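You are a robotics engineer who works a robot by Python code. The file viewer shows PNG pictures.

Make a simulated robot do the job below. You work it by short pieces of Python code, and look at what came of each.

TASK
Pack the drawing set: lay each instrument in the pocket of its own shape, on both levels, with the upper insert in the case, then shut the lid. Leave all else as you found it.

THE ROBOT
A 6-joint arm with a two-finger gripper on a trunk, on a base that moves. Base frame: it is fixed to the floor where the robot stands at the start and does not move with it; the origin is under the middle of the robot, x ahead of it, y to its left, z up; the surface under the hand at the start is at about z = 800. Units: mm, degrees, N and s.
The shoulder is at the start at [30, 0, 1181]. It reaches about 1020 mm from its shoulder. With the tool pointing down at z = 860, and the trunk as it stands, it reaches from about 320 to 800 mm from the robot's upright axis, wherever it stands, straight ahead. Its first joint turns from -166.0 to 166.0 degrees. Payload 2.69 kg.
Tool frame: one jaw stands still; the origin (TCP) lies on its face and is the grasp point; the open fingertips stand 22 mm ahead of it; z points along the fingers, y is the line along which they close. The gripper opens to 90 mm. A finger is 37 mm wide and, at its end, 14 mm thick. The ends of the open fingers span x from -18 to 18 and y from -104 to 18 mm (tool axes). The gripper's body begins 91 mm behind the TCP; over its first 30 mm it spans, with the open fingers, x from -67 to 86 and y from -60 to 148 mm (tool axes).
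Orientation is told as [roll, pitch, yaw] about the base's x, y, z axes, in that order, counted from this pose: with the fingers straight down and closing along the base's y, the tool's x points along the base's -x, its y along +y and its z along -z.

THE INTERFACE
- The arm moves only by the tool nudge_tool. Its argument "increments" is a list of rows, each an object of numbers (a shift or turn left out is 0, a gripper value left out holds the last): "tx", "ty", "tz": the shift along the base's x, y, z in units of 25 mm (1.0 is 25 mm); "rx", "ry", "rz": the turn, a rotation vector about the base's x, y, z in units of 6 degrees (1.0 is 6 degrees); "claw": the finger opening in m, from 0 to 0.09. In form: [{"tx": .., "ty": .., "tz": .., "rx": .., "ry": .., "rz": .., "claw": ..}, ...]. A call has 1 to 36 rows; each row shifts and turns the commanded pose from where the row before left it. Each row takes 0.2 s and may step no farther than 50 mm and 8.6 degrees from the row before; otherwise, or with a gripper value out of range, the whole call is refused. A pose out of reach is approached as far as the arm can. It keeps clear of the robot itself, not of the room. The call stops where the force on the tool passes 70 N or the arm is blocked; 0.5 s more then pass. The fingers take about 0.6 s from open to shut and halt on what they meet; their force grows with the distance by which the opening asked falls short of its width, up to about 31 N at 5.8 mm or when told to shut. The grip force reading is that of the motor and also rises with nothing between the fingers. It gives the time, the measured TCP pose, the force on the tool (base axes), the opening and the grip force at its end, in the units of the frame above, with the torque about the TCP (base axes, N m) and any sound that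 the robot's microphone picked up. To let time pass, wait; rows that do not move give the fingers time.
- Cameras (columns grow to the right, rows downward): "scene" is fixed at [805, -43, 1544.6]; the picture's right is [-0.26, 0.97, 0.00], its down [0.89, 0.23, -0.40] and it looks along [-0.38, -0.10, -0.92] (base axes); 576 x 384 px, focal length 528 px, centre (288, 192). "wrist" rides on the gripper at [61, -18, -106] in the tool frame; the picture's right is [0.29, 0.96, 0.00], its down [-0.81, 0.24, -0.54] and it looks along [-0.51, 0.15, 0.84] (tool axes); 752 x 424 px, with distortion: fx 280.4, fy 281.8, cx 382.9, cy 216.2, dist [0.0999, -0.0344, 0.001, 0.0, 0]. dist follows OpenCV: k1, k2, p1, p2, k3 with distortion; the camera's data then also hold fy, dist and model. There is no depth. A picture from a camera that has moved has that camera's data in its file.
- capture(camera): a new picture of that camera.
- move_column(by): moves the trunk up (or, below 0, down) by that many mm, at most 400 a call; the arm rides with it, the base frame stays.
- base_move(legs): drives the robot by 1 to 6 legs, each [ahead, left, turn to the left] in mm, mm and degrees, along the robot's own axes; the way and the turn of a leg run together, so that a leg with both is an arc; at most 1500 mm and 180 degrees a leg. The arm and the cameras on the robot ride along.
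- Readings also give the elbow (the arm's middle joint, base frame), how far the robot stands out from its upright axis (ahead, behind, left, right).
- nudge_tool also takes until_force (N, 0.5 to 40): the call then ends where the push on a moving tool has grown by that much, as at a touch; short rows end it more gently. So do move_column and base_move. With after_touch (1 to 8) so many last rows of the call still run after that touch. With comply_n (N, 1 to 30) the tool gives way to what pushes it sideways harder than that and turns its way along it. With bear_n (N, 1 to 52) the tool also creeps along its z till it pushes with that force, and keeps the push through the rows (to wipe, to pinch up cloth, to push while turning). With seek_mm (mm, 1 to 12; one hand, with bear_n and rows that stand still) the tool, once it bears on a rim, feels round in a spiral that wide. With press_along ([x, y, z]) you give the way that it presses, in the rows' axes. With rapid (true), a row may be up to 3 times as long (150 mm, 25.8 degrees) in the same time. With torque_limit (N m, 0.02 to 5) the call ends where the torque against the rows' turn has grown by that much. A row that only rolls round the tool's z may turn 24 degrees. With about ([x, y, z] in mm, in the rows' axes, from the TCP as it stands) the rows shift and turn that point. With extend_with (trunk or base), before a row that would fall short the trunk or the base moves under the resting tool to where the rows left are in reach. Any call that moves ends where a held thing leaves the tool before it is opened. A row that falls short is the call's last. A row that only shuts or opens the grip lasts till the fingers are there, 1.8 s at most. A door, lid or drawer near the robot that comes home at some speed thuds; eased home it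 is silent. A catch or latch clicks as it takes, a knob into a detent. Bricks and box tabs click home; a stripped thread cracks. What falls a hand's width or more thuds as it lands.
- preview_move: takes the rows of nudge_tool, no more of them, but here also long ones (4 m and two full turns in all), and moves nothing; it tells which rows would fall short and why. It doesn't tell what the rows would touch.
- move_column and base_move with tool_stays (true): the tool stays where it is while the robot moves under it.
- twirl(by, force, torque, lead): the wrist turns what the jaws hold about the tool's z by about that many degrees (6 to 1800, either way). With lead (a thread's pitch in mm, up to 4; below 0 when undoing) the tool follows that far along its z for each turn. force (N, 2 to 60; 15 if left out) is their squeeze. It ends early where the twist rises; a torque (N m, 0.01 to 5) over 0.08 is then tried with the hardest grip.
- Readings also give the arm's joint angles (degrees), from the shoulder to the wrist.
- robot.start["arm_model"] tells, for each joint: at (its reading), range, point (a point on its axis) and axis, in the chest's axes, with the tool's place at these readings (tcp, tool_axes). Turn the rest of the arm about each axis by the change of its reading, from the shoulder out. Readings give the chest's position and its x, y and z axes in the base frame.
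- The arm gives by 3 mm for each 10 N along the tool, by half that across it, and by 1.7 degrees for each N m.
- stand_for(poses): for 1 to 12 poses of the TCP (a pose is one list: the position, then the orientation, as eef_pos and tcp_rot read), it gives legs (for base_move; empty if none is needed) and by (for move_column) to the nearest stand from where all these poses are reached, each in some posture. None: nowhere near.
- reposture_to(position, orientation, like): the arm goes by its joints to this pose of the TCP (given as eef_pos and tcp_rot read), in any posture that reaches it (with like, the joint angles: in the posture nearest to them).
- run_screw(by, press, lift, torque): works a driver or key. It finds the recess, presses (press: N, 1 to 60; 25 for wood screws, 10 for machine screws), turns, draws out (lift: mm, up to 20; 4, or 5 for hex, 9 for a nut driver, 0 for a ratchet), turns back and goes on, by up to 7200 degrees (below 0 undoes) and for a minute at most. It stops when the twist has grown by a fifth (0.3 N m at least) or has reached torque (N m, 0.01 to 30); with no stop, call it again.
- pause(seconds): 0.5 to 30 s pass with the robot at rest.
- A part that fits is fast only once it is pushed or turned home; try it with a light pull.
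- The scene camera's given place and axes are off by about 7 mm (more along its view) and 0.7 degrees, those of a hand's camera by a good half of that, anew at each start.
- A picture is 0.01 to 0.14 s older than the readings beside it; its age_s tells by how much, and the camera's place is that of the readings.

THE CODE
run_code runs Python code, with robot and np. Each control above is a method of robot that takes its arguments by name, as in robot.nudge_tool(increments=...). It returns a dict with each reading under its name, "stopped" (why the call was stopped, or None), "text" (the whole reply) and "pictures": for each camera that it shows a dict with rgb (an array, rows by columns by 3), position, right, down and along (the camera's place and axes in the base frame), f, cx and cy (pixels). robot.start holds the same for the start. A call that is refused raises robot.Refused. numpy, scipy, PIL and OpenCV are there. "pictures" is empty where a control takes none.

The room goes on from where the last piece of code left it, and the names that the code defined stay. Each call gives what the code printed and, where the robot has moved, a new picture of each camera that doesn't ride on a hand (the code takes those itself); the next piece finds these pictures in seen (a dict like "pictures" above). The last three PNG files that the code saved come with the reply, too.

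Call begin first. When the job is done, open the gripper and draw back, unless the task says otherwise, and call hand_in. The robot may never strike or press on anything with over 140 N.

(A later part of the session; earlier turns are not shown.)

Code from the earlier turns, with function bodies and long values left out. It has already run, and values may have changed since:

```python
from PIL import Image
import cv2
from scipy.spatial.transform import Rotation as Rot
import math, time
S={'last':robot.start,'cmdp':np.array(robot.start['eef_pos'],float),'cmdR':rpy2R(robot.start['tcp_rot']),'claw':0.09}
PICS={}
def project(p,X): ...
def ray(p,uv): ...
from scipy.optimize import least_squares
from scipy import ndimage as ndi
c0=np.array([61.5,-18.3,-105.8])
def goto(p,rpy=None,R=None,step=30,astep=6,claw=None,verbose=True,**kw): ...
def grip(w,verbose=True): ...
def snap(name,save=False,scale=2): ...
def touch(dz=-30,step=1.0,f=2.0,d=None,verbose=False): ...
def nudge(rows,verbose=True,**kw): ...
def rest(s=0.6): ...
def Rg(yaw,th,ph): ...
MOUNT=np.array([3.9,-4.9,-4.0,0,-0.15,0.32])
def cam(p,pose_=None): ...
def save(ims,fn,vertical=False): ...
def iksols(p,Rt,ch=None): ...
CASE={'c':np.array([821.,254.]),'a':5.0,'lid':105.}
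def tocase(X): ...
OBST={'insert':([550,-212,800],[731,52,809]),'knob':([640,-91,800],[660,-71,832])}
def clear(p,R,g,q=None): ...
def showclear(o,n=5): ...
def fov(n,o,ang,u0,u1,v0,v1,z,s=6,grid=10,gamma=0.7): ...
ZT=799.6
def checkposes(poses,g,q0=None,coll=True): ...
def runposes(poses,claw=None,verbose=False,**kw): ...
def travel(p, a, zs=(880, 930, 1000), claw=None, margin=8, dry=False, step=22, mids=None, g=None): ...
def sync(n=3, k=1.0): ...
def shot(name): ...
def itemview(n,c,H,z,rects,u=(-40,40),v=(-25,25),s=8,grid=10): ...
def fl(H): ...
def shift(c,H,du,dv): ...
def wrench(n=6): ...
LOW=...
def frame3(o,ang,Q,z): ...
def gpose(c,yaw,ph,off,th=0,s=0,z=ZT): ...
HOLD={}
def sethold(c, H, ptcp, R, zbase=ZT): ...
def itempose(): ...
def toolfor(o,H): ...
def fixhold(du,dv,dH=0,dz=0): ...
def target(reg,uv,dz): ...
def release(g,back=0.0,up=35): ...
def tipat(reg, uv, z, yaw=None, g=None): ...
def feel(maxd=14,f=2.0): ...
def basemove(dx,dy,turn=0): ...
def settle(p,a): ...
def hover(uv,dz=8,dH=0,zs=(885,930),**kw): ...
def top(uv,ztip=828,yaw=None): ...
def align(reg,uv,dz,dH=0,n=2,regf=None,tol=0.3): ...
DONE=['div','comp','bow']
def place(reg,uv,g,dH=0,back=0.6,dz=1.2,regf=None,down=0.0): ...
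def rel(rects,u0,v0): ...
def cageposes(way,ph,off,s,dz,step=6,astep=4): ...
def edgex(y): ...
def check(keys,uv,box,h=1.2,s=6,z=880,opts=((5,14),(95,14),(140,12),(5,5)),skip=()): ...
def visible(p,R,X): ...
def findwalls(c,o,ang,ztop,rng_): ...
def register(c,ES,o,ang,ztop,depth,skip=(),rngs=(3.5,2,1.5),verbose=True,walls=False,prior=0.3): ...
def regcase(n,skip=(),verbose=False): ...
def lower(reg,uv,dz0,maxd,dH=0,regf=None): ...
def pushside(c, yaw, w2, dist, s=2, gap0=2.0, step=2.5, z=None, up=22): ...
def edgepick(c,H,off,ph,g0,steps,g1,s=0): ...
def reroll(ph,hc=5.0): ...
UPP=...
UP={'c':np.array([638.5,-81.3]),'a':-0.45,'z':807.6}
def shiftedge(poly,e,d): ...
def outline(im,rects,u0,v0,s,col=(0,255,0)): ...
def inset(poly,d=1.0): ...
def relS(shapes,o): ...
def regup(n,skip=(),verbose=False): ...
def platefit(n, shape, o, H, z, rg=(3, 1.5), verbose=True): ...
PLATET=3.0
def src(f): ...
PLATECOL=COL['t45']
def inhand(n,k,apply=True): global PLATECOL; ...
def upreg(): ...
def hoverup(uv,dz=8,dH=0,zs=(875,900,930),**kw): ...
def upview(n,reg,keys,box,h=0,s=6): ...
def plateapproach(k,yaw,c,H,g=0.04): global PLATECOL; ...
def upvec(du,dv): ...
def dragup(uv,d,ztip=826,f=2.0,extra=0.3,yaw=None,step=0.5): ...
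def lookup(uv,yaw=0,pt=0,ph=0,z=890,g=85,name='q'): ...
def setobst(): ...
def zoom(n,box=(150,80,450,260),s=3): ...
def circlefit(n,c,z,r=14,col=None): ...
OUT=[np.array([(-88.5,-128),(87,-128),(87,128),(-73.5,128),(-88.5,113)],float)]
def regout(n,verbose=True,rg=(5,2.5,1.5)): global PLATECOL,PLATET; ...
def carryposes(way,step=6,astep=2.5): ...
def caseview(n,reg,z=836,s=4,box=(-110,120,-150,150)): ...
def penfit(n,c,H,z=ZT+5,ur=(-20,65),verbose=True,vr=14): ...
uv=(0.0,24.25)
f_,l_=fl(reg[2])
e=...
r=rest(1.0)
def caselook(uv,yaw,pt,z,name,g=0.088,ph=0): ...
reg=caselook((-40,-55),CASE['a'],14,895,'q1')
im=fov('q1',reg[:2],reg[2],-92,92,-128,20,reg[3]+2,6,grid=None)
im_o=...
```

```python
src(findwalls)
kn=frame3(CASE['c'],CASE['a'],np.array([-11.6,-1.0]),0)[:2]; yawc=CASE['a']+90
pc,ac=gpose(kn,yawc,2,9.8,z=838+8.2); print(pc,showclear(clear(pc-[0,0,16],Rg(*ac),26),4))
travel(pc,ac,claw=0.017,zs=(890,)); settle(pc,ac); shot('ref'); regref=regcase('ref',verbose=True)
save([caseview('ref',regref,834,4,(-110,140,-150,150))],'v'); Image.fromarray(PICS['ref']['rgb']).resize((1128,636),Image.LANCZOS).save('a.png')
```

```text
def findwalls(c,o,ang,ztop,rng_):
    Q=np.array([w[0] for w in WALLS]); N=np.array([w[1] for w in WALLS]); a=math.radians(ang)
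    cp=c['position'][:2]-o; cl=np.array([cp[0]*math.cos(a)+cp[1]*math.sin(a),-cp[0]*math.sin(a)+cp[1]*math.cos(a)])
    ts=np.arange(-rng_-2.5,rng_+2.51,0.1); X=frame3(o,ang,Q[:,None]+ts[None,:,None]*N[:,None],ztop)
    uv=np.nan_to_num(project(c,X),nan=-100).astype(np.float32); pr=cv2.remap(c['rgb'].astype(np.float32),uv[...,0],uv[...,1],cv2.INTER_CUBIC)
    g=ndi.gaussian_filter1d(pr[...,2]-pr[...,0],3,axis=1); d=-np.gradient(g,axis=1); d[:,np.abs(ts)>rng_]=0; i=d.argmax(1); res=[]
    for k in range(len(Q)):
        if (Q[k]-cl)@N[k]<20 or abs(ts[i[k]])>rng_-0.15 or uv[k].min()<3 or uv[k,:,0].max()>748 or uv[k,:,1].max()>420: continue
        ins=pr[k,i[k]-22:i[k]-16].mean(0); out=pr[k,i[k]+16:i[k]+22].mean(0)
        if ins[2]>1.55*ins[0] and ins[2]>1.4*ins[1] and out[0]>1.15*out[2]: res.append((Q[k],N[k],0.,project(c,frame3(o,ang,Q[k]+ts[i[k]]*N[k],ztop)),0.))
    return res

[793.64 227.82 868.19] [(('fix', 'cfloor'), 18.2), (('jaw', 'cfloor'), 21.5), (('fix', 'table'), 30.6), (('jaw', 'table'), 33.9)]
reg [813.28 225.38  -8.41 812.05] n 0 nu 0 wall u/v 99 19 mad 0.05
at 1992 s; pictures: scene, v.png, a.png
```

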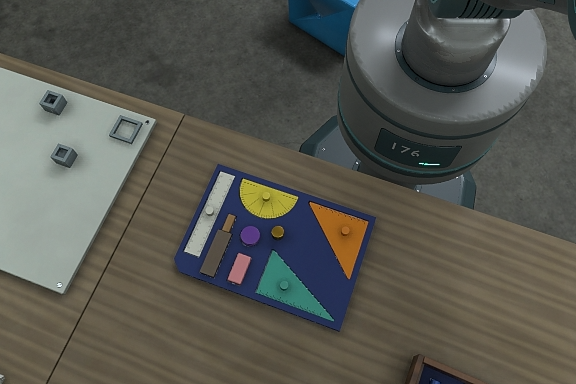

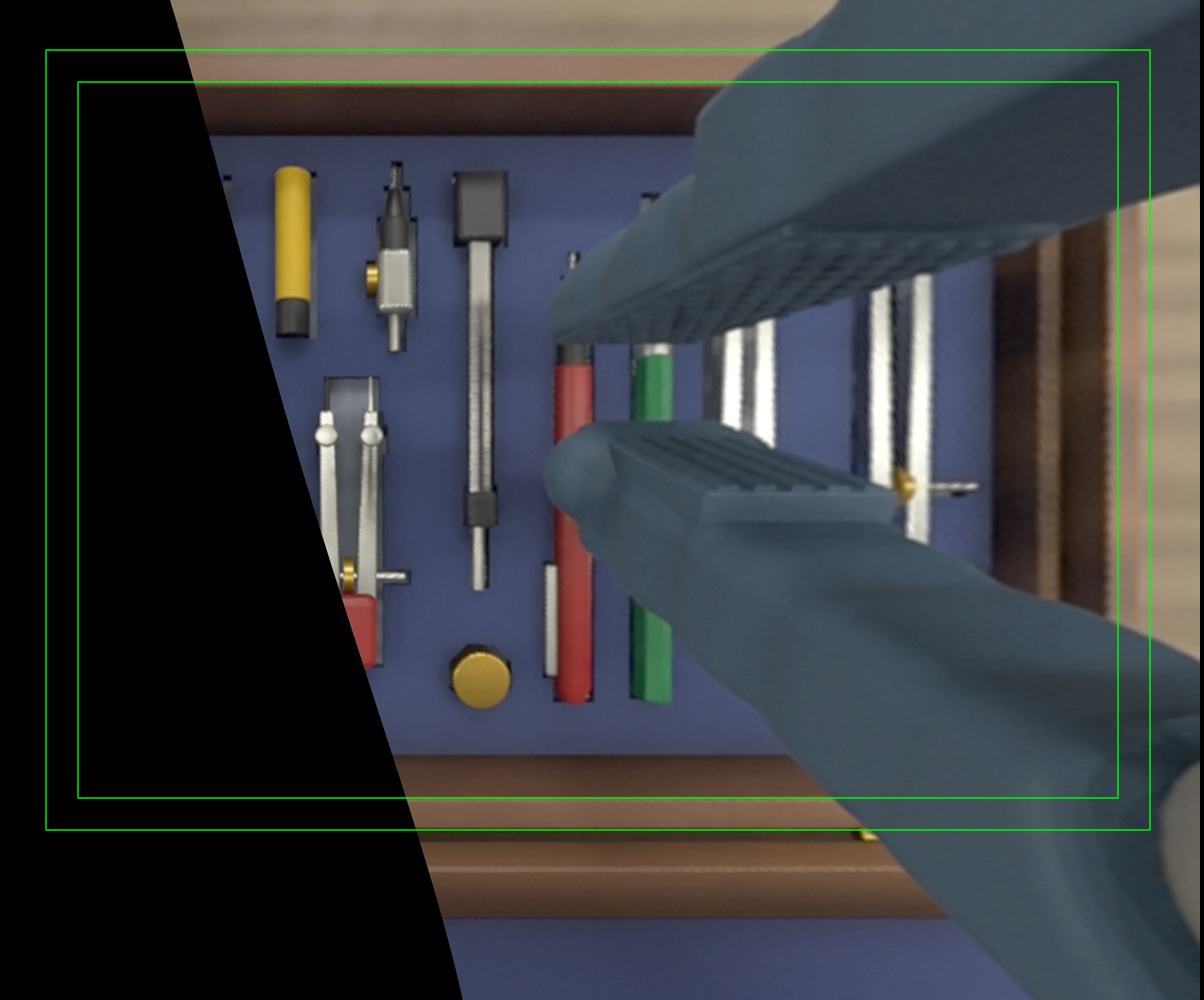

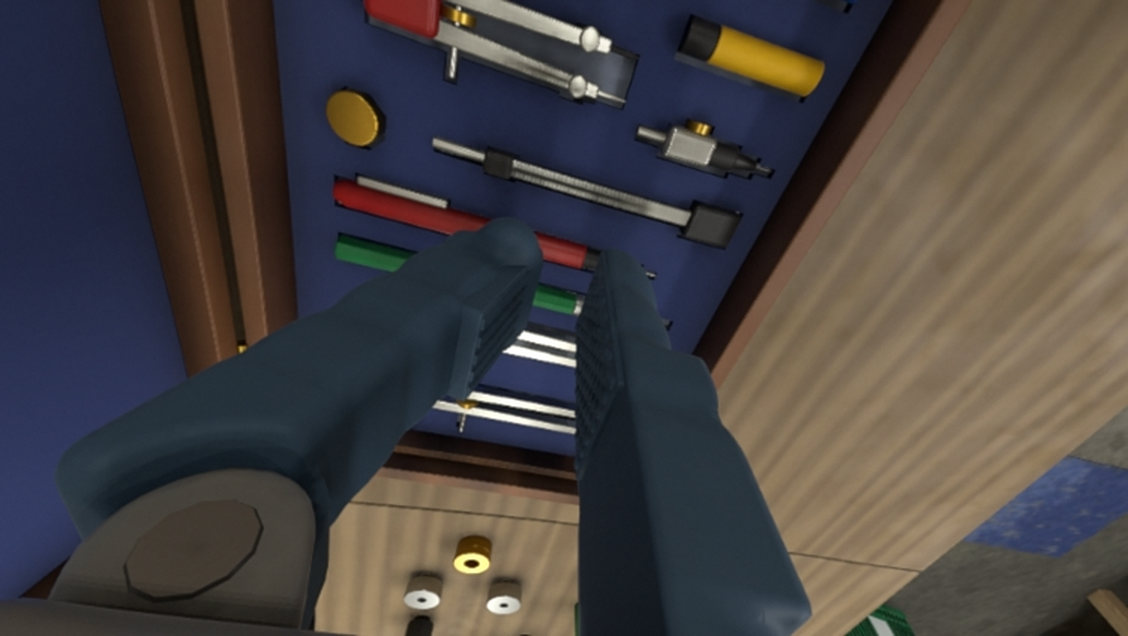

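```python
CASE['c']=np.array([813.5,225.5]); CASE['a']=-8.4
c=frame3(UP['c'],UP['a'],np.array([11.,0]),0)[:2]; yaw=UP['a']-90
p,a=gpose(c,yaw,2,9.8,z=807.8); travel(p+[0,0,32],a,claw=0.05,zs=(890,)); settle(p+[0,0,32],a); shot('a'); reg=regout('a'); print(reg)
c=frame3(reg[:2],reg[2],np.array([11.,0]),0)[:2]
save([itemview('a',c,reg[2],z_,[(0,0,9)],(-25,25),(-25,25),9) for z_ in (807.8,822.3)],'v')
save([outline(upview('a',reg,UPP.keys(),(-96,96,-136,136),0,4),OUT,-96,-136,4,(255,0,0))],'w')
```

```text
plate fit [-1.4   1.41 -0.1 ] grow 0.06 n 227 sv [13.6  9.6  8. ] mad 0.06
[ 593.2  -122.05  174.47  807.8 ]
at 1998 s; pictures: scene, v.png, w.png
```

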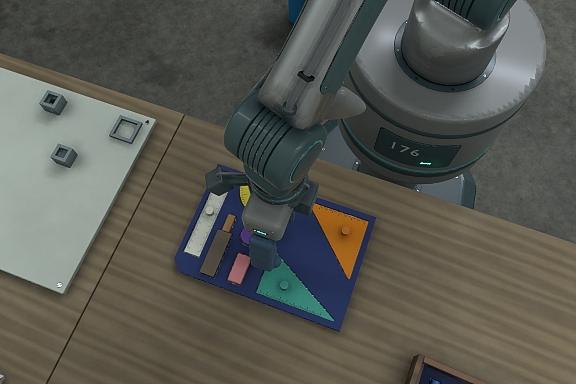

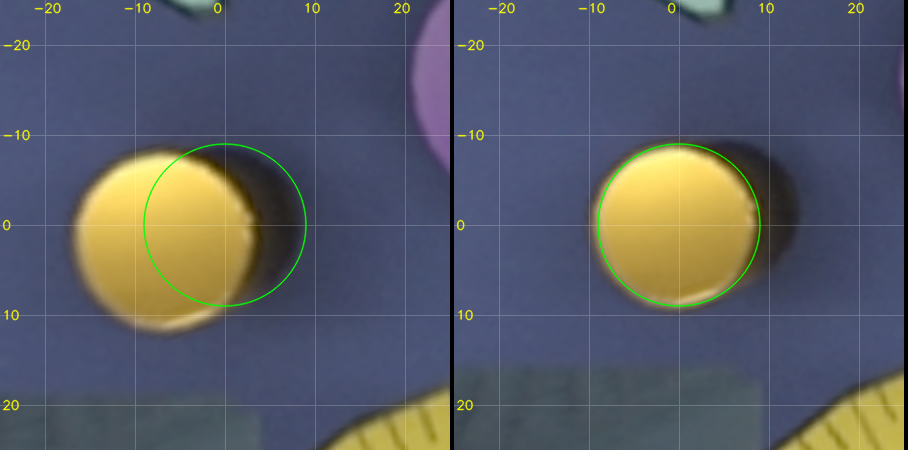

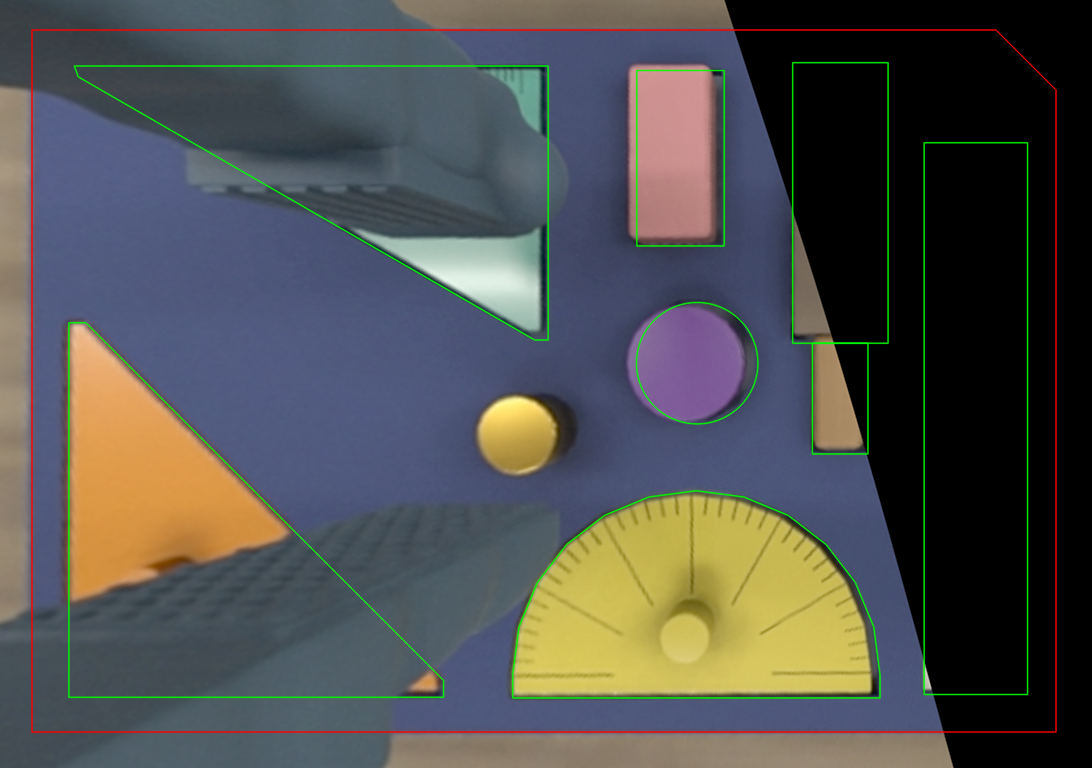

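```python
UP['c']=shift(reg[:2],reg[2],0,-0.4); UP['a']=float(reg[2]); c=frame3(UP['c'],UP['a'],np.array([11.,0]),0)[:2]; yaw=UP['a']-90
p,a=gpose(c,yaw,2,9.8,z=807.8); R=Rg(*a)
goto(p+[0,0,22],R=R,verbose=False); grip(26,False); goto(p+[0,0,16],step=5,verbose=False)
r=touch(-20,step=0.7,f=2.0); r=rest(0.5); print(r['eef_pos'],p,r['mean force']); shot('h1'); z0=r['eef_pos'][2]
assert abs(z0-p[2])<2.5
goto(S['cp']-[0,0,0.3],verbose=False)
for g in (22,18,14,8): nudge([{'claw':g/1000},{}],verbose=False)
r=rest(0.6); print(r['eef_pos'],r['finger_gap'],r['grasp_force'],r['mean force']); shot('h2')
sethold(UP['c'],UP['a'],p,R,ZT)
goto(S['cp']+[0,0,5],step=1,verbose=False); goto(S['cp']+[0,0,10],step=2.5,verbose=False); r=rest(0.8); print(r['eef_pos'],r['finger_gap'],r['grasp_force'],r['mean force'],r['torque']); shot('h3')
def insfit(n,verbose=True):
    global PLATECOL,PLATET
    t,R_=PICS[n]['cmd']; o=t+R_@HOLD['t']; M=R_@HOLD['R']; Hh=math.degrees(math.atan2(M[1,0],M[0,0]))
    PLATET=7.5; PLATECOL=lambda p_:(p_[:,2]>p_[:,1]*1.3)&(p_[:,1]>p_[:,0]*0.98)&(p_[:,1]<p_[:,0]*1.35)
    w=platefit(n,OUT,o[:2],Hh,o[2]+8.2,rg=(4,2.5,1.5)); PLATET=3.0
    im=fov(n,o[:2],Hh,-96,96,-136,100,o[2]+8.2,4,grid=None)
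    for kk in UPP: im=outline(im,UPP[kk],-96,-136,4)
    return w,outline(im,OUT,-96,-136,4,(255,0,0))
w2,im2=insfit('h2'); w3,im3=insfit('h3'); save([im2,im3],'v')
```

```text
[572.8, -119.1, 830.5] [ 573.3  -119.72  829.79] [0.71, 0.02, 0.74]
[573.1, -118.7, 830.5] 16.8 31.1 [-0.72, -0.66, 0.92]
[571.1, -118.7, 844.2] 16.8 31.0 [0.43, -0.06, -2.33] [0.02, 0.05, 0.0]
plate fit [ 0.07 -0.25  0.19] grow 0.32 n 221 sv [13.4  8.6  8.2] mad 0.07
plate fit [ 0.01 -0.19  0.15] grow 0.33 n 222 sv [13.4  8.7  8.2] mad 0.07
at 2014 s; pictures: scene, v.png
```

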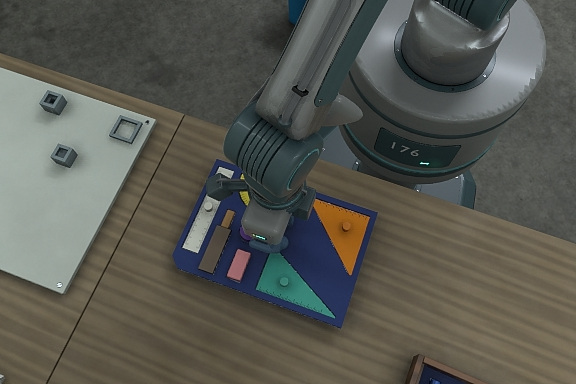

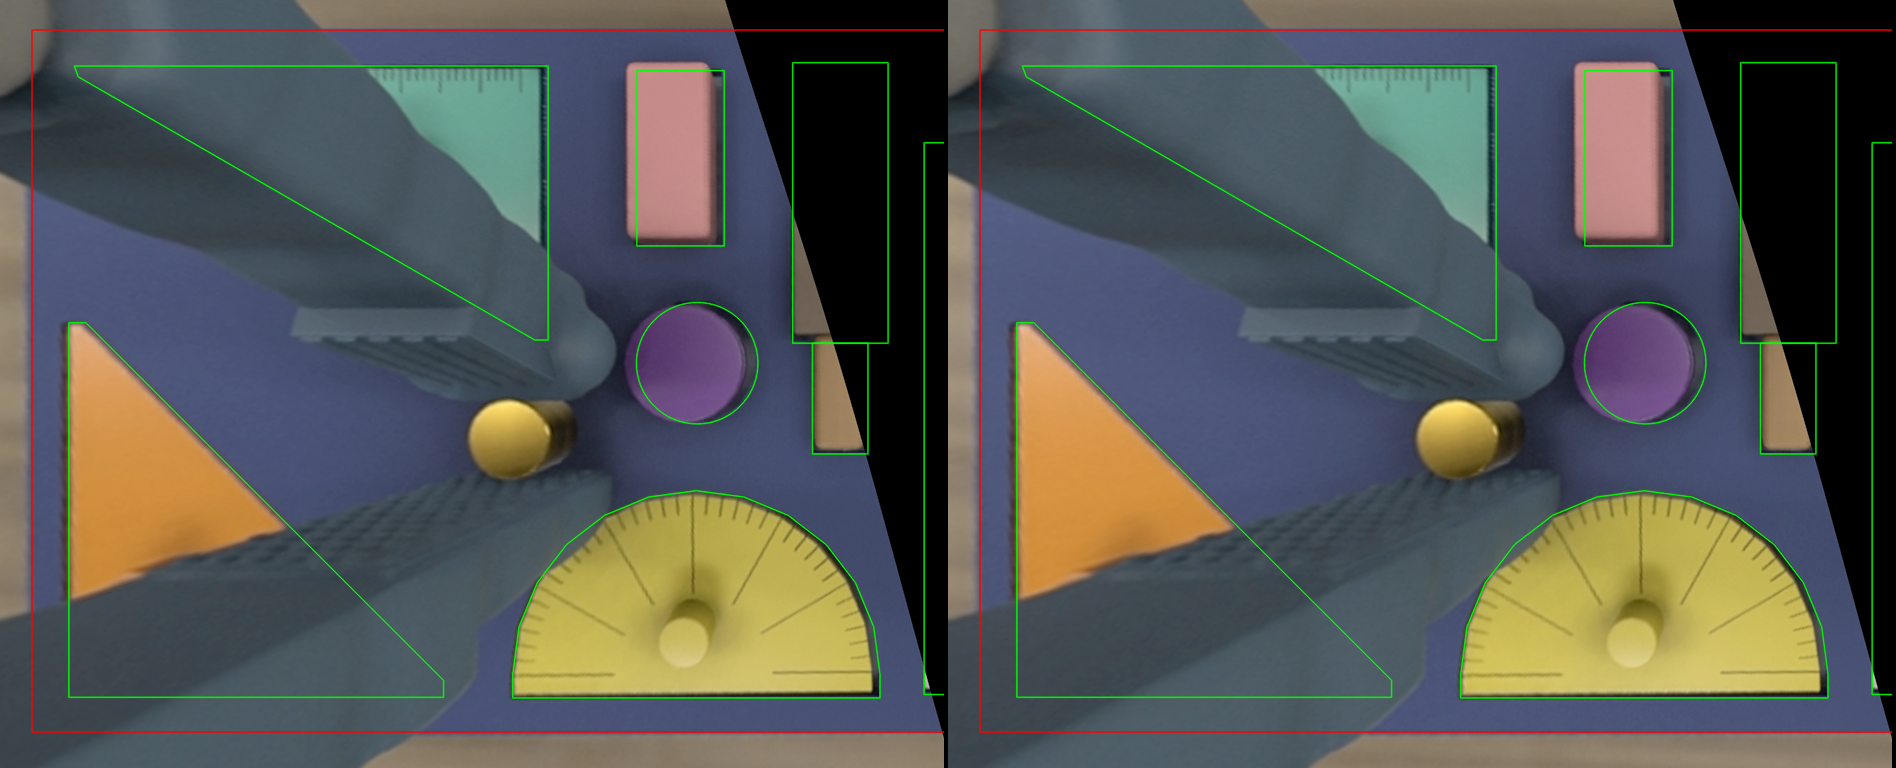

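```python
fixhold(0,-0.2,0.15); OBST.clear()
def instarget(z,du=0,dv=0,dH=0): return frame3(CASE['c'],CASE['a'],np.array([-0.35+du,-1.0+dv]),z),CASE['a']+180+dH
o,Hh=itempose(); Hh%=360
way=[(o,Hh),([o[0],o[1],852],Hh),instarget(852,-50),instarget(850),instarget(838)]
poses=carryposes(way[:2],4)+carryposes(way[1:3],7)+carryposes(way[2:4],4)+carryposes(way[3:],2)
worst,prob,q=checkposes(poses,17); print(prob,q.round(0),showclear(worst,5),len(poses)); assert not prob
r=runposes(poses); r=rest(0.8); print(r['eef_pos'],S['cp'],r['finger_gap'],r['mean force'],r['torque']); shot('p')
w,im=insfit('p')
cr=np.array([*CASE['c'],CASE['a']])
save([caseview('ref',regref,834,4,(-110,140,-110,160)),caseview('p',cr,834,4,(-110,140,-110,160))],'v')
```

```text
[] [-14.  41.   0.  80.   1.  61. -68.] [(('fix', 'cnear'), 24.2), (('fix', 'cright'), 25.4), (('fix', 'table'), 27.3), (('jaw', 'cnear'), 29.5), (('jaw', 'cright'), 29.5)] 86
[792.4, 226.5, 866.7] [793.17 227.34 868.19] 16.8 [-0.02, 0.0, -2.03] [0.04, 0.02, 0.05]
plate fit [ 0.    0.14 -0.02] grow 0.37 n 223 sv [13.4  8.8  8.2] mad 0.06
at 2034 s; pictures: scene
```

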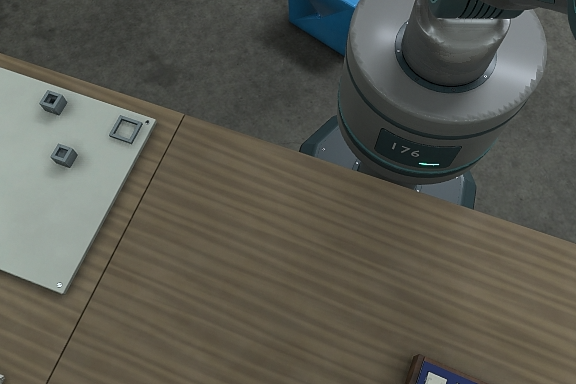

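```python
save([caseview('ref',regref,834,3,(-110,140,-110,160)),caseview('p',cr,834,3,(-110,140,-110,160))],'v')
Image.fromarray(PICS['p']['rgb']).resize((1128,636),Image.LANCZOS).save('a.png')
```

```text
at 2034 s; pictures: v.png, a.png
```

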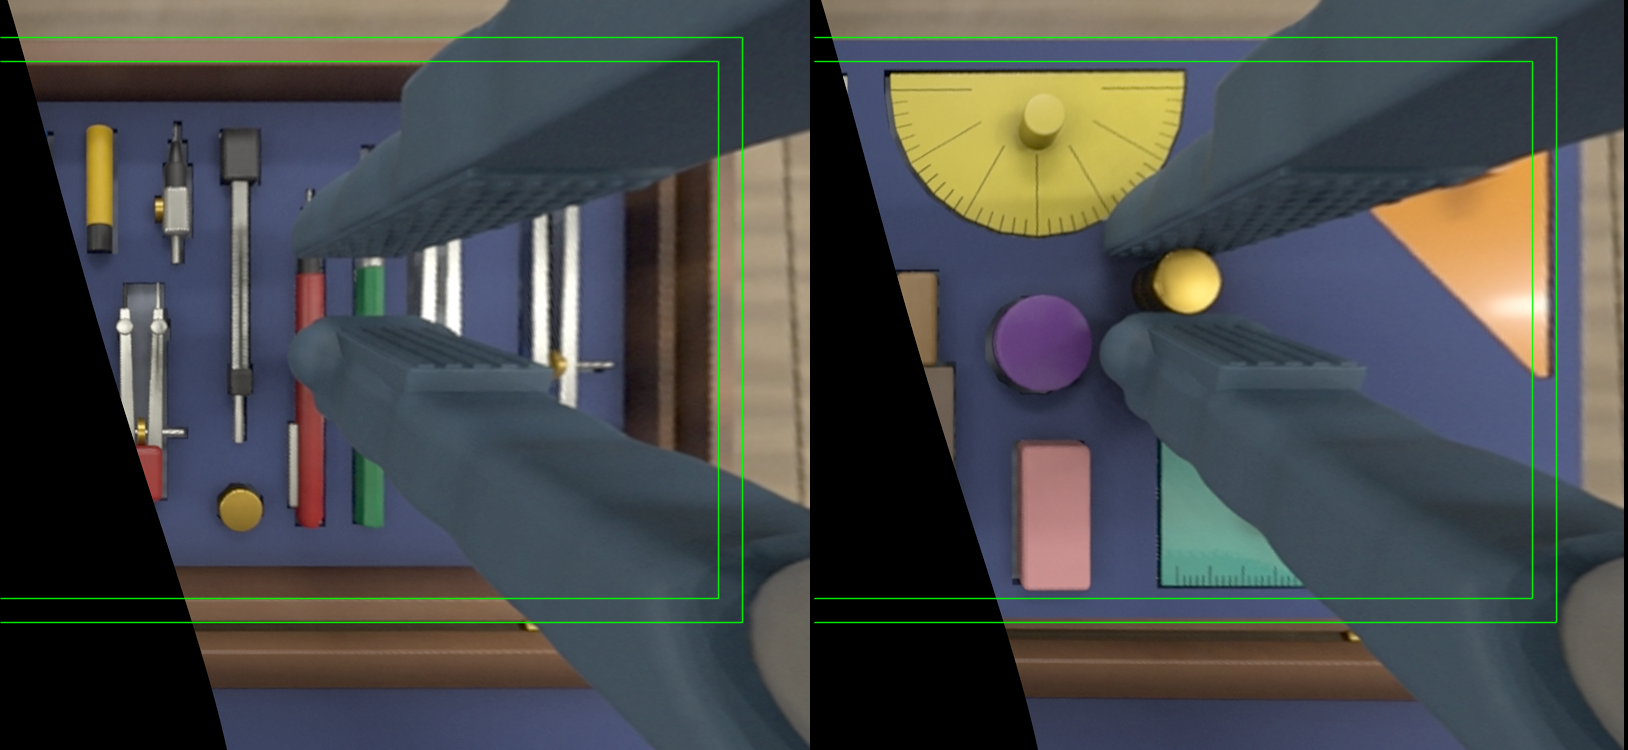

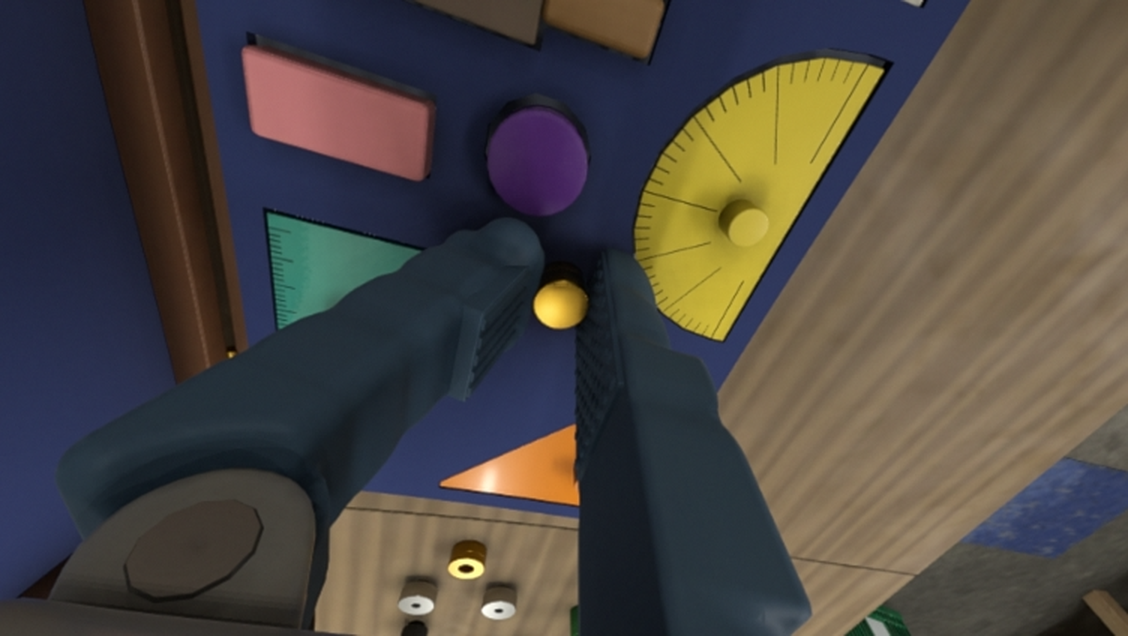

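```python
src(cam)
def hp(rgb):
    g=np.log(rgb.astype(np.float32).sum(-1)+30); return (ndi.gaussian_filter(g,1.2)-ndi.gaussian_filter(g,7)).astype(np.float32)
REG=[([(1000,5),(1123,5),(1123,395),(905,570),(815,560),(755,400)],ZT),([(360,520),(562,540),(562,630),(340,630)],ZT+4),([(85,5),(170,5),(222,335),(182,360)],838),([(965,548),(1123,440),(1123,630),(900,605)],0)]
cref=cam(PICS['ref']); Href=hp(cref['rgb']); XS=[]; VS=[]; GS=[]
for gi,(poly,z_) in enumerate(REG):
    m=np.zeros((424,752),np.uint8); cv2.fillPoly(m,[(np.array(poly)/1.5).astype(np.int32)],1); vv,uu=np.nonzero(m); sel=slice(None,None,3 if gi==0 else 1); vv,uu=vv[sel],uu[sel]
    D=ray(cref,np.column_stack([uu,vv]).astype(float)); O=cref['position']; X=O+D*((z_-O[2])/D[:,2])[:,None]
    XS.append(X); VS.append(Href[vv,uu]); GS.append(np.full(len(X),gi))
XS=np.vstack(XS); VS=np.concatenate(VS); GS=np.concatenate(GS)
def relpose(n,x0=None):
    # world (as in the reference picture) -> world of picture n ; returns true tool pose in the reference's world
    cm=cam(PICS[n]); Hn=hp(cm['rgb']); t,R_=PICS[n]['cmd']; x=np.zeros(6) if x0 is None else x0
    for sg in (3,1.5,0):
        A=ndi.gaussian_filter(Hn,sg) if sg else Hn; uv0=project(cref,XS); B=ndi.map_coordinates(ndi.gaussian_filter(Href,sg) if sg else Href,[uv0[:,1],uv0[:,0]],order=1)
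        def f(x):
            Q=Rot.from_rotvec(x[3:]/100).as_matrix(); uv=project(cm,(XS-t-x[:3])@Q+t)
            return ndi.map_coordinates(A,[uv[:,1],uv[:,0]],order=1,mode='nearest')-B
        s=least_squares(f,x,loss='cauchy',f_scale=0.02,diff_step=None,x_scale=1.0,jac=lambda x:np.column_stack([(f(x+0.05*e)-f(x-0.05*e))/0.1 for e in np.eye(6)])); x=s.x
    print('shift',x[:3].round(2),'rot',np.degrees(x[3:]/100).round(2),'res',[round(float(np.std(s.fun[GS==g])/np.std(B[GS==g])),2) for g in range(4)])
    return t+x[:3],Rot.from_rotvec(x[3:]/100).as_matrix()@R_
def inserr(n):
    t,R_=relpose(n); o=t+R_@HOLD['t']; M=R_@HOLD['R']; Hh=math.degrees(math.atan2(M[1,0],M[0,0]))
    f,l=fl(regref[2]); e=o-frame3(regref[:2],regref[2],np.array([-0.35,-1.0]),0); eh=(Hh-regref[2])%360-180
    print('insert off u %.2f v %.2f, underside %.1f, dH %.2f, tilt'%(e@f,e@l,o[2],eh),np.degrees([M[:,2]@f,M[:,2]@l]).round(2)); return e@f,e@l,o[2],eh
inserr('p')
```

```text
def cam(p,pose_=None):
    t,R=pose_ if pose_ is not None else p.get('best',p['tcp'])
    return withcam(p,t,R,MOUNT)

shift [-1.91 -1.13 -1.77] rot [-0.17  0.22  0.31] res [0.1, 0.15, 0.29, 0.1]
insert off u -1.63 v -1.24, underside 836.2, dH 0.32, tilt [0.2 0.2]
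at 2034 s; pictures: none, as the robot has not moved
```

```python
def inscorrect(e,z=None,k=1.0):
    f,l=fl(regref[2]); o,Hh=itempose(); o=o-k*(e[0]*f+e[1]*l)
    if z is not None: o[2]+=z-e[2]
    pt,Rt=toolfor(o,Hh-k*e[3]); goto(pt,R=Rt,step=1.5,verbose=False); r=rest(0.6); shot('p'); print('F',r['mean force']); return inserr('p')
e=inserr('p')
for i in range(4):
    e=inscorrect(e,836.0,0.9)
    if abs(e[0])<0.45 and abs(e[1])<0.45 and abs(e[3])<0.15: break
r=touch(-7,step=0.5,f=1.5); r=rest(0.8); print(r['eef_pos'],r['mean force'],r['torque']); shot('p'); e=inserr('p'); w,im=insfit('p')
Image.fromarray(PICS['p']['rgb']).resize((1128,636),Image.LANCZOS).save('a.png')
```

```text
shift [-1.91 -1.13 -1.77] rot [-0.17  0.22  0.31] res [0.1, 0.15, 0.29, 0.1]
insert off u -1.63 v -1.24, underside 836.2, dH 0.32, tilt [0.2 0.2]
F [-0.05, 0.3, -2.65]
shift [-2.14 -0.69 -1.88] rot [-0.18  0.23  0.59] res [0.09, 0.14, 0.3, 0.11]
insert off u -0.46 v 0.37, underside 835.9, dH 0.32, tilt [0.2  0.21]
F [-0.06, -0.2, -2.36]
shift [-2.24 -0.96 -2.17] rot [-0.2   0.37  0.38] res [0.08, 0.14, 0.3, 0.12]
insert off u -0.18 v -0.34, underside 835.7, dH -0.18, tilt [0.34 0.25]
F [0.14, -0.49, -2.14]
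shift [-1.49 -0.4  -1.68] rot [-0.19  0.37  0.23] res [0.09, 0.12, 0.31, 0.11]
insert off u 0.64 v 0.58, underside 836.5, dH -0.18, tilt [0.34 0.24]
F [0.14, -0.11, -2.18]
shift [-2.07 -0.18 -1.6 ] rot [-0.1   0.05  0.56] res [0.09, 0.11, 0.29, 0.1]
insert off u -0.38 v 0.38, underside 836.2, dH 0.31, tilt [0.04 0.1 ]
[791.9, 227.6, 862.6] [0.5, -0.35, -1.91] [-0.02, 0.02, -0.15]
shift [-2.23 -0.97  0.01] rot [-0.11 -0.01  0.28] res [0.11, 0.19, 0.3, 0.17]
insert off u -0.39 v -0.53, underside 833.0, dH 0.04, tilt [-0.03  0.1 ]
plate fit [ 0.09 -0.02  0.01] grow 0.39 n 223 sv [13.4  8.8  8.2] mad 0.09
at 2041 s; pictures: scene, a.png
```

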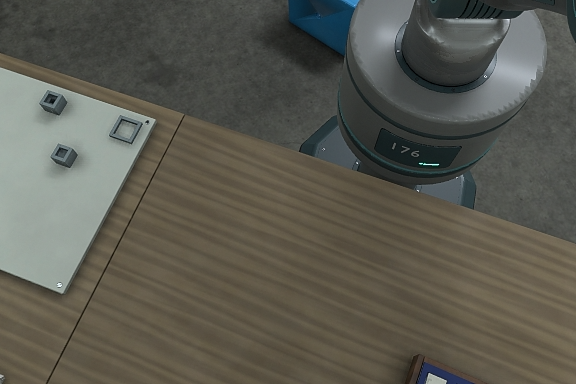

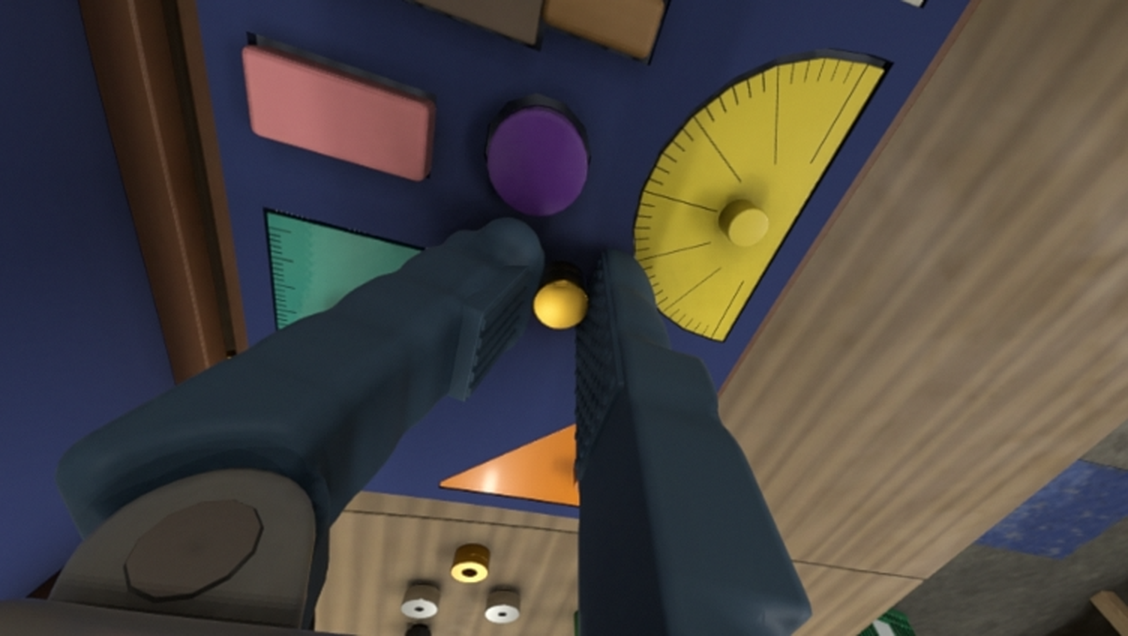

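```python
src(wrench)
def wr(n=6):
    F=[];T=[]
    for i in range(n):
        r=rest(0.5); F.append(r['mean force']); T.append(r['torque'])
    return np.mean(F,0),np.mean(T,0)
goto(S['cp']+[0,0,2.5],verbose=False); F0,T0=wr(); print('free',F0.round(2),T0.round(3))
goto(S['cp']-[0,0,3.6],step=0.6,verbose=False); F1,T1=wr(); dF=F1-F0; dT=T1-T0; print('press',dF.round(2),dT.round(3))
shot('p'); e=inserr('p'); w,im=insfit('p')
if dF[2]>0.5:
    rxy=np.array([-dT[1],dT[0]])/dF[2]*1000; print('contact in case frame',tocase(np.array([*(S['cp'][:2]+rxy),0]))[:2].round(0))
```

```text
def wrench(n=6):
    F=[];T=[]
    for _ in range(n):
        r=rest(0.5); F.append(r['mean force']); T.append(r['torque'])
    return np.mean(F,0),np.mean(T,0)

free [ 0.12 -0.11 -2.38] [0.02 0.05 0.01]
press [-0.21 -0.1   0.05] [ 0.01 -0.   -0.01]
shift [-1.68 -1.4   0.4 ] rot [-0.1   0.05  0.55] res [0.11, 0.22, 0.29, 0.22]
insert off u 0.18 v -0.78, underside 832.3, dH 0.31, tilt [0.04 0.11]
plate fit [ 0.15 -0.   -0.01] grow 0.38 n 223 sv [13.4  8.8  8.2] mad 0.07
at 2050 s; pictures: scene
```

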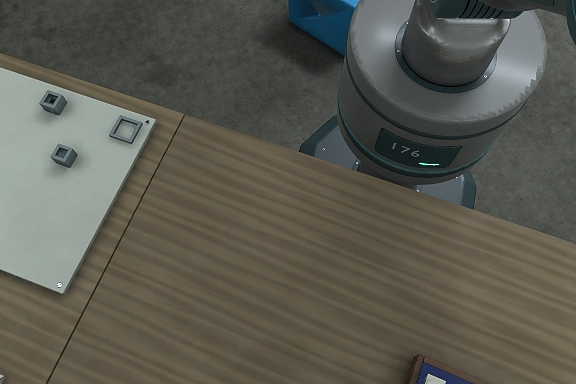

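```python
r=touch(-13,step=0.5,f=2.0); F1,T1=wr(3); print(r['eef_pos'],(F1-F0).round(2),(T1-T0).round(3)); shot('p'); e=inserr('p'); w,im=insfit('p')
Image.fromarray(PICS['p']['rgb']).resize((1128,636),Image.LANCZOS).save('a.png')
```

```text
[793.2, 226.5, 854.6] [ 0.89 -0.86  1.97] [-0.01  0.04 -0.08]
shift [-2.26 -0.64 -0.94] rot [-0.06  0.09  0.41] res [0.42, 0.58, 0.26, 0.72]
insert off u -0.52 v -0.14, underside 823.4, dH 0.17, tilt [0.08 0.07]
plate fit [ 0.42 -0.8  -0.2 ] grow 0.85 n 223 sv [13.6  8.7  8.2] mad 0.05
at 2056 s; pictures: scene, a.png
```

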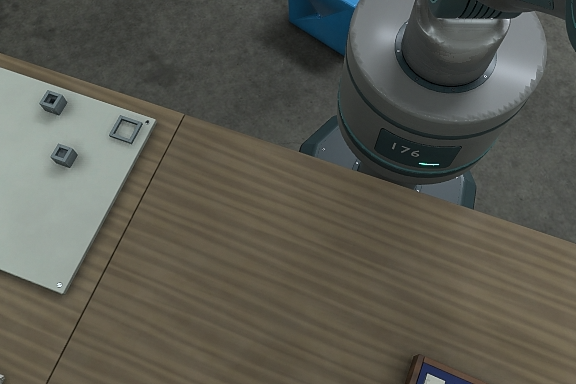

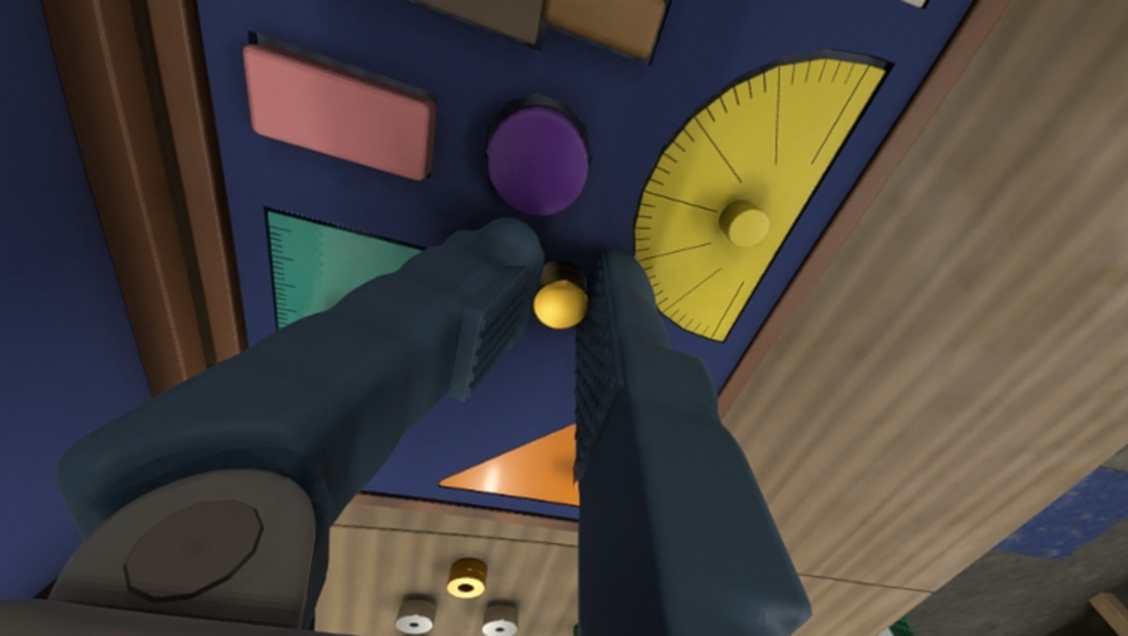

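```python
goto(S['cp']-[0,0,1.2],step=0.6,verbose=False); F1,T1=wr(3); print(S['last']['eef_pos'],(F1-F0).round(2),(T1-T0).round(3)); shot('p'); e=inserr('p')
goto(S['cp']+[0,0,0.9],verbose=False)
release(26,1.0,up=40); CASE['floor']=846
UP['c']=frame3(CASE['c'],CASE['a'],np.array([-0.35,-1.0]),0)[:2]; UP['a']=CASE['a']+180; UP['z']=830.8
ims=[]
for nm,uv_ in (('q1',(-60,-55)),('q2',(-60,55))):
    R=Rg(CASE['a'],12,0); X=frame3(CASE['c'],CASE['a'],np.array(uv_,float),0); off=R@(c0+MOUNT[:3]); p=np.array([X[0]-off[0],X[1]-off[1],925])
    cl=clear(p,R,88); print(showclear(cl,3)); assert min(cl.values())>12
    travel(p,[CASE['a'],12,0],claw=0.088,zs=(925,)); sync(k=0.7); shot(nm)
    ims.append(fov(nm,CASE['c'],CASE['a'],-105,110,-145,145,831,3.2 if False else 3,grid=None))
save(ims,'v')
```

```text
[793.2, 226.6, 854.6] [ 0.82 -0.69  1.85] [-0.02  0.04 -0.07]
shift [-2.28 -0.72  0.26] rot [-0.05  0.07  0.42] res [0.41, 0.57, 0.26, 0.72]
insert off u -0.52 v -0.21, underside 823.5, dH 0.18, tilt [0.06 0.06]
[(('fix', 'cfloor'), 54.2), (('jaw', 'cfloor'), 70.8), (('body', 'lid'), 74.9)]
[(('fix', 'cfloor'), 54.2), (('jaw', 'cfloor'), 70.8), (('fix', 'cleft'), 74.5)]
at 2069 s; pictures: scene, v.png
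```

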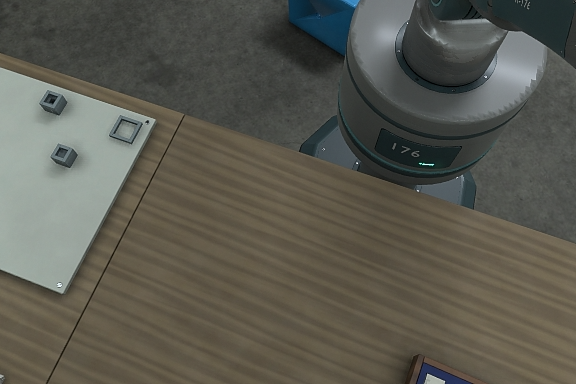

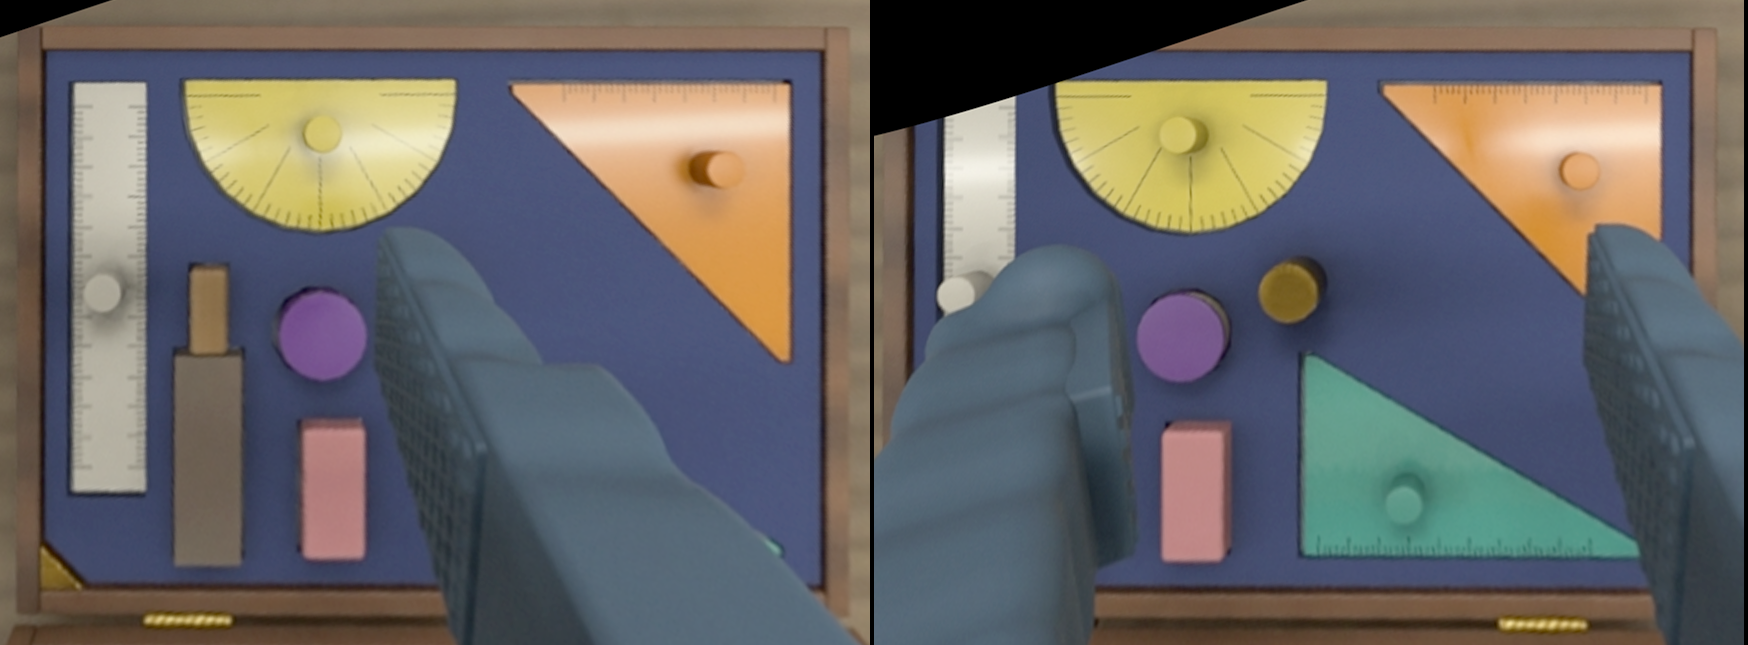

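```python
CASE['floor']=831; OBST['knobs']=([730,120,800],[900,340,846])
grip(4,False)
for nm,uv_ in [('rim front',(-105,-60)),('ruler front',(-55,-109)),('ruler back',(30,-109)),('orange',(-62,60)),('bare left back',(30,108)),('bare mid',(-50,12))]:
    p,a=tipat([*CASE['c'],CASE['a']],uv_,842,None); cl=clear(p-[0,0,12],Rg(*a),4); m=min(v for kk,v in cl.items() if kk[1]=='lid'); print(nm,'lid',round(m,1))
    if m>15:
        travel(p,a,claw=0.004,zs=(885,)); z=feel(16,2.2); z2=snap('_')['tcp_cam'][0][2]-22; goto(S['cp']+[0,0,10],step=4,verbose=False); print('   top',z[0],round(z2,1),z[1])
```

```text
rim front lid 159.0
   top 833.9 833.3 [-0.07, 0.33, 0.89]
ruler front lid 110.7
   top 831.1 831.1 [-0.29, 0.26, 1.07]
ruler back lid 28.6
   top 830.9 831.2 [0.08, 0.71, 1.18]
orange lid 119.5
   top 832.0 831.3 [-0.23, 0.42, 1.39]
bare left back lid 50.4
   top 831.0 831.3 [-0.53, 1.03, 1.78]
bare mid lid 105.8
   top 832.2 832.3 [0.2, 0.17, 1.56]
at 2123 s; pictures: scene
```

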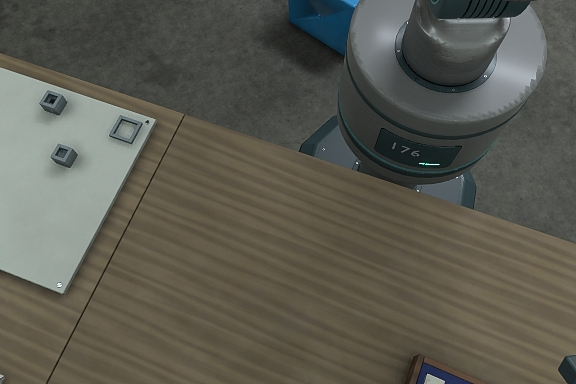

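```python
OBST.clear(); OBST['knobs']=([730,120,800],[900,340,846])
travel([700,200,960],[CASE['a'],20,0],claw=0.06,zs=(930,))
basemove(0,150)
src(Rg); print(c0,MOUNT)
for th in (-30,-45,-60,45):
    R=Rg(CASE['a'],th,0); print(th,(R[:,2]).round(2),(R@c0).round(0))
print(S['last']['text'])
```

```text
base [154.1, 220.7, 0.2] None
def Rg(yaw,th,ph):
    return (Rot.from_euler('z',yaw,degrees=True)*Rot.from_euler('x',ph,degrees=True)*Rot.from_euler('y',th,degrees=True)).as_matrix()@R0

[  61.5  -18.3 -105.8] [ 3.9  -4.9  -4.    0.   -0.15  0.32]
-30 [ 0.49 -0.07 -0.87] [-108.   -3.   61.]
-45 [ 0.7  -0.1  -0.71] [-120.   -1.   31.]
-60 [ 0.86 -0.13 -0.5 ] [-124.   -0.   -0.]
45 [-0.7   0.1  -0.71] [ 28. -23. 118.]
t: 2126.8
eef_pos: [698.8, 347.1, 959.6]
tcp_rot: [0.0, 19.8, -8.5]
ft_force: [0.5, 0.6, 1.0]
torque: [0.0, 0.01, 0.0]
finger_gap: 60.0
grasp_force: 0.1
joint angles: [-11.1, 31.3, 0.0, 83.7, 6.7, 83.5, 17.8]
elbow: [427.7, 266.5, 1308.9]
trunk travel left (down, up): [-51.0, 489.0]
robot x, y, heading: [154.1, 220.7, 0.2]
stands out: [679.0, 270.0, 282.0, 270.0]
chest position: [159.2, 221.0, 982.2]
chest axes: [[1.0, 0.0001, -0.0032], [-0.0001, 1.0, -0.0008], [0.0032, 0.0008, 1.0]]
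at 2127 s; pictures: scene
```

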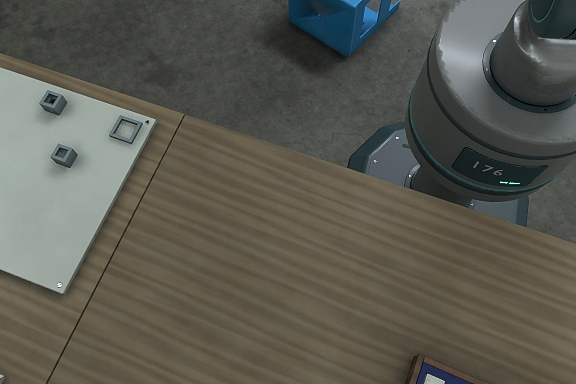

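```python
A0=CASE['a']
def cw(u,v,z): return frame3(CASE['c'],CASE['a'],np.array([u,v],float),z)
p=cw(70,35,1075); a=[A0,-30,0]; R=Rg(*a); print(showclear(clear(p,R,88),3),[q.round(0) for q in iksols(p,R)])
travel(p,a,claw=0.088,zs=(1075,)); sync(k=0.7); shot('l1')
p=cw(85,110,1085); a=[A0-40,-35,0]; R=Rg(*a); print(showclear(clear(p,R,88),3),[q.round(0) for q in iksols(p,R)])
travel(p,a,claw=0.088,zs=(1075,)); sync(k=0.7); shot('l2')
for n in ('l1','l2'): Image.fromarray(PICS[n]['rgb']).resize((1504,848),Image.LANCZOS).save(n+'.png')
```

```text
[(('fix', 'lid'), 64.0), (('jaw', 'lid'), 82.5), (('body', 'lid'), 146.3)] [array([-4., 26.,  0., 78., -8., 47., 17.]), array([  -4.,   26.,    0.,   78.,  172.,  -47., -163.])]
[(('fix', 'lid'), 61.1), (('body', 'back'), 104.8), (('jaw', 'lid'), 126.4)] [array([-18.,  40.,   0.,  54., -33.,  73.,  72.]), array([ -18.,   40.,    0.,   54.,  147.,  -73., -108.])]
at 2133 s; pictures: scene, l1.png, l2.png
```

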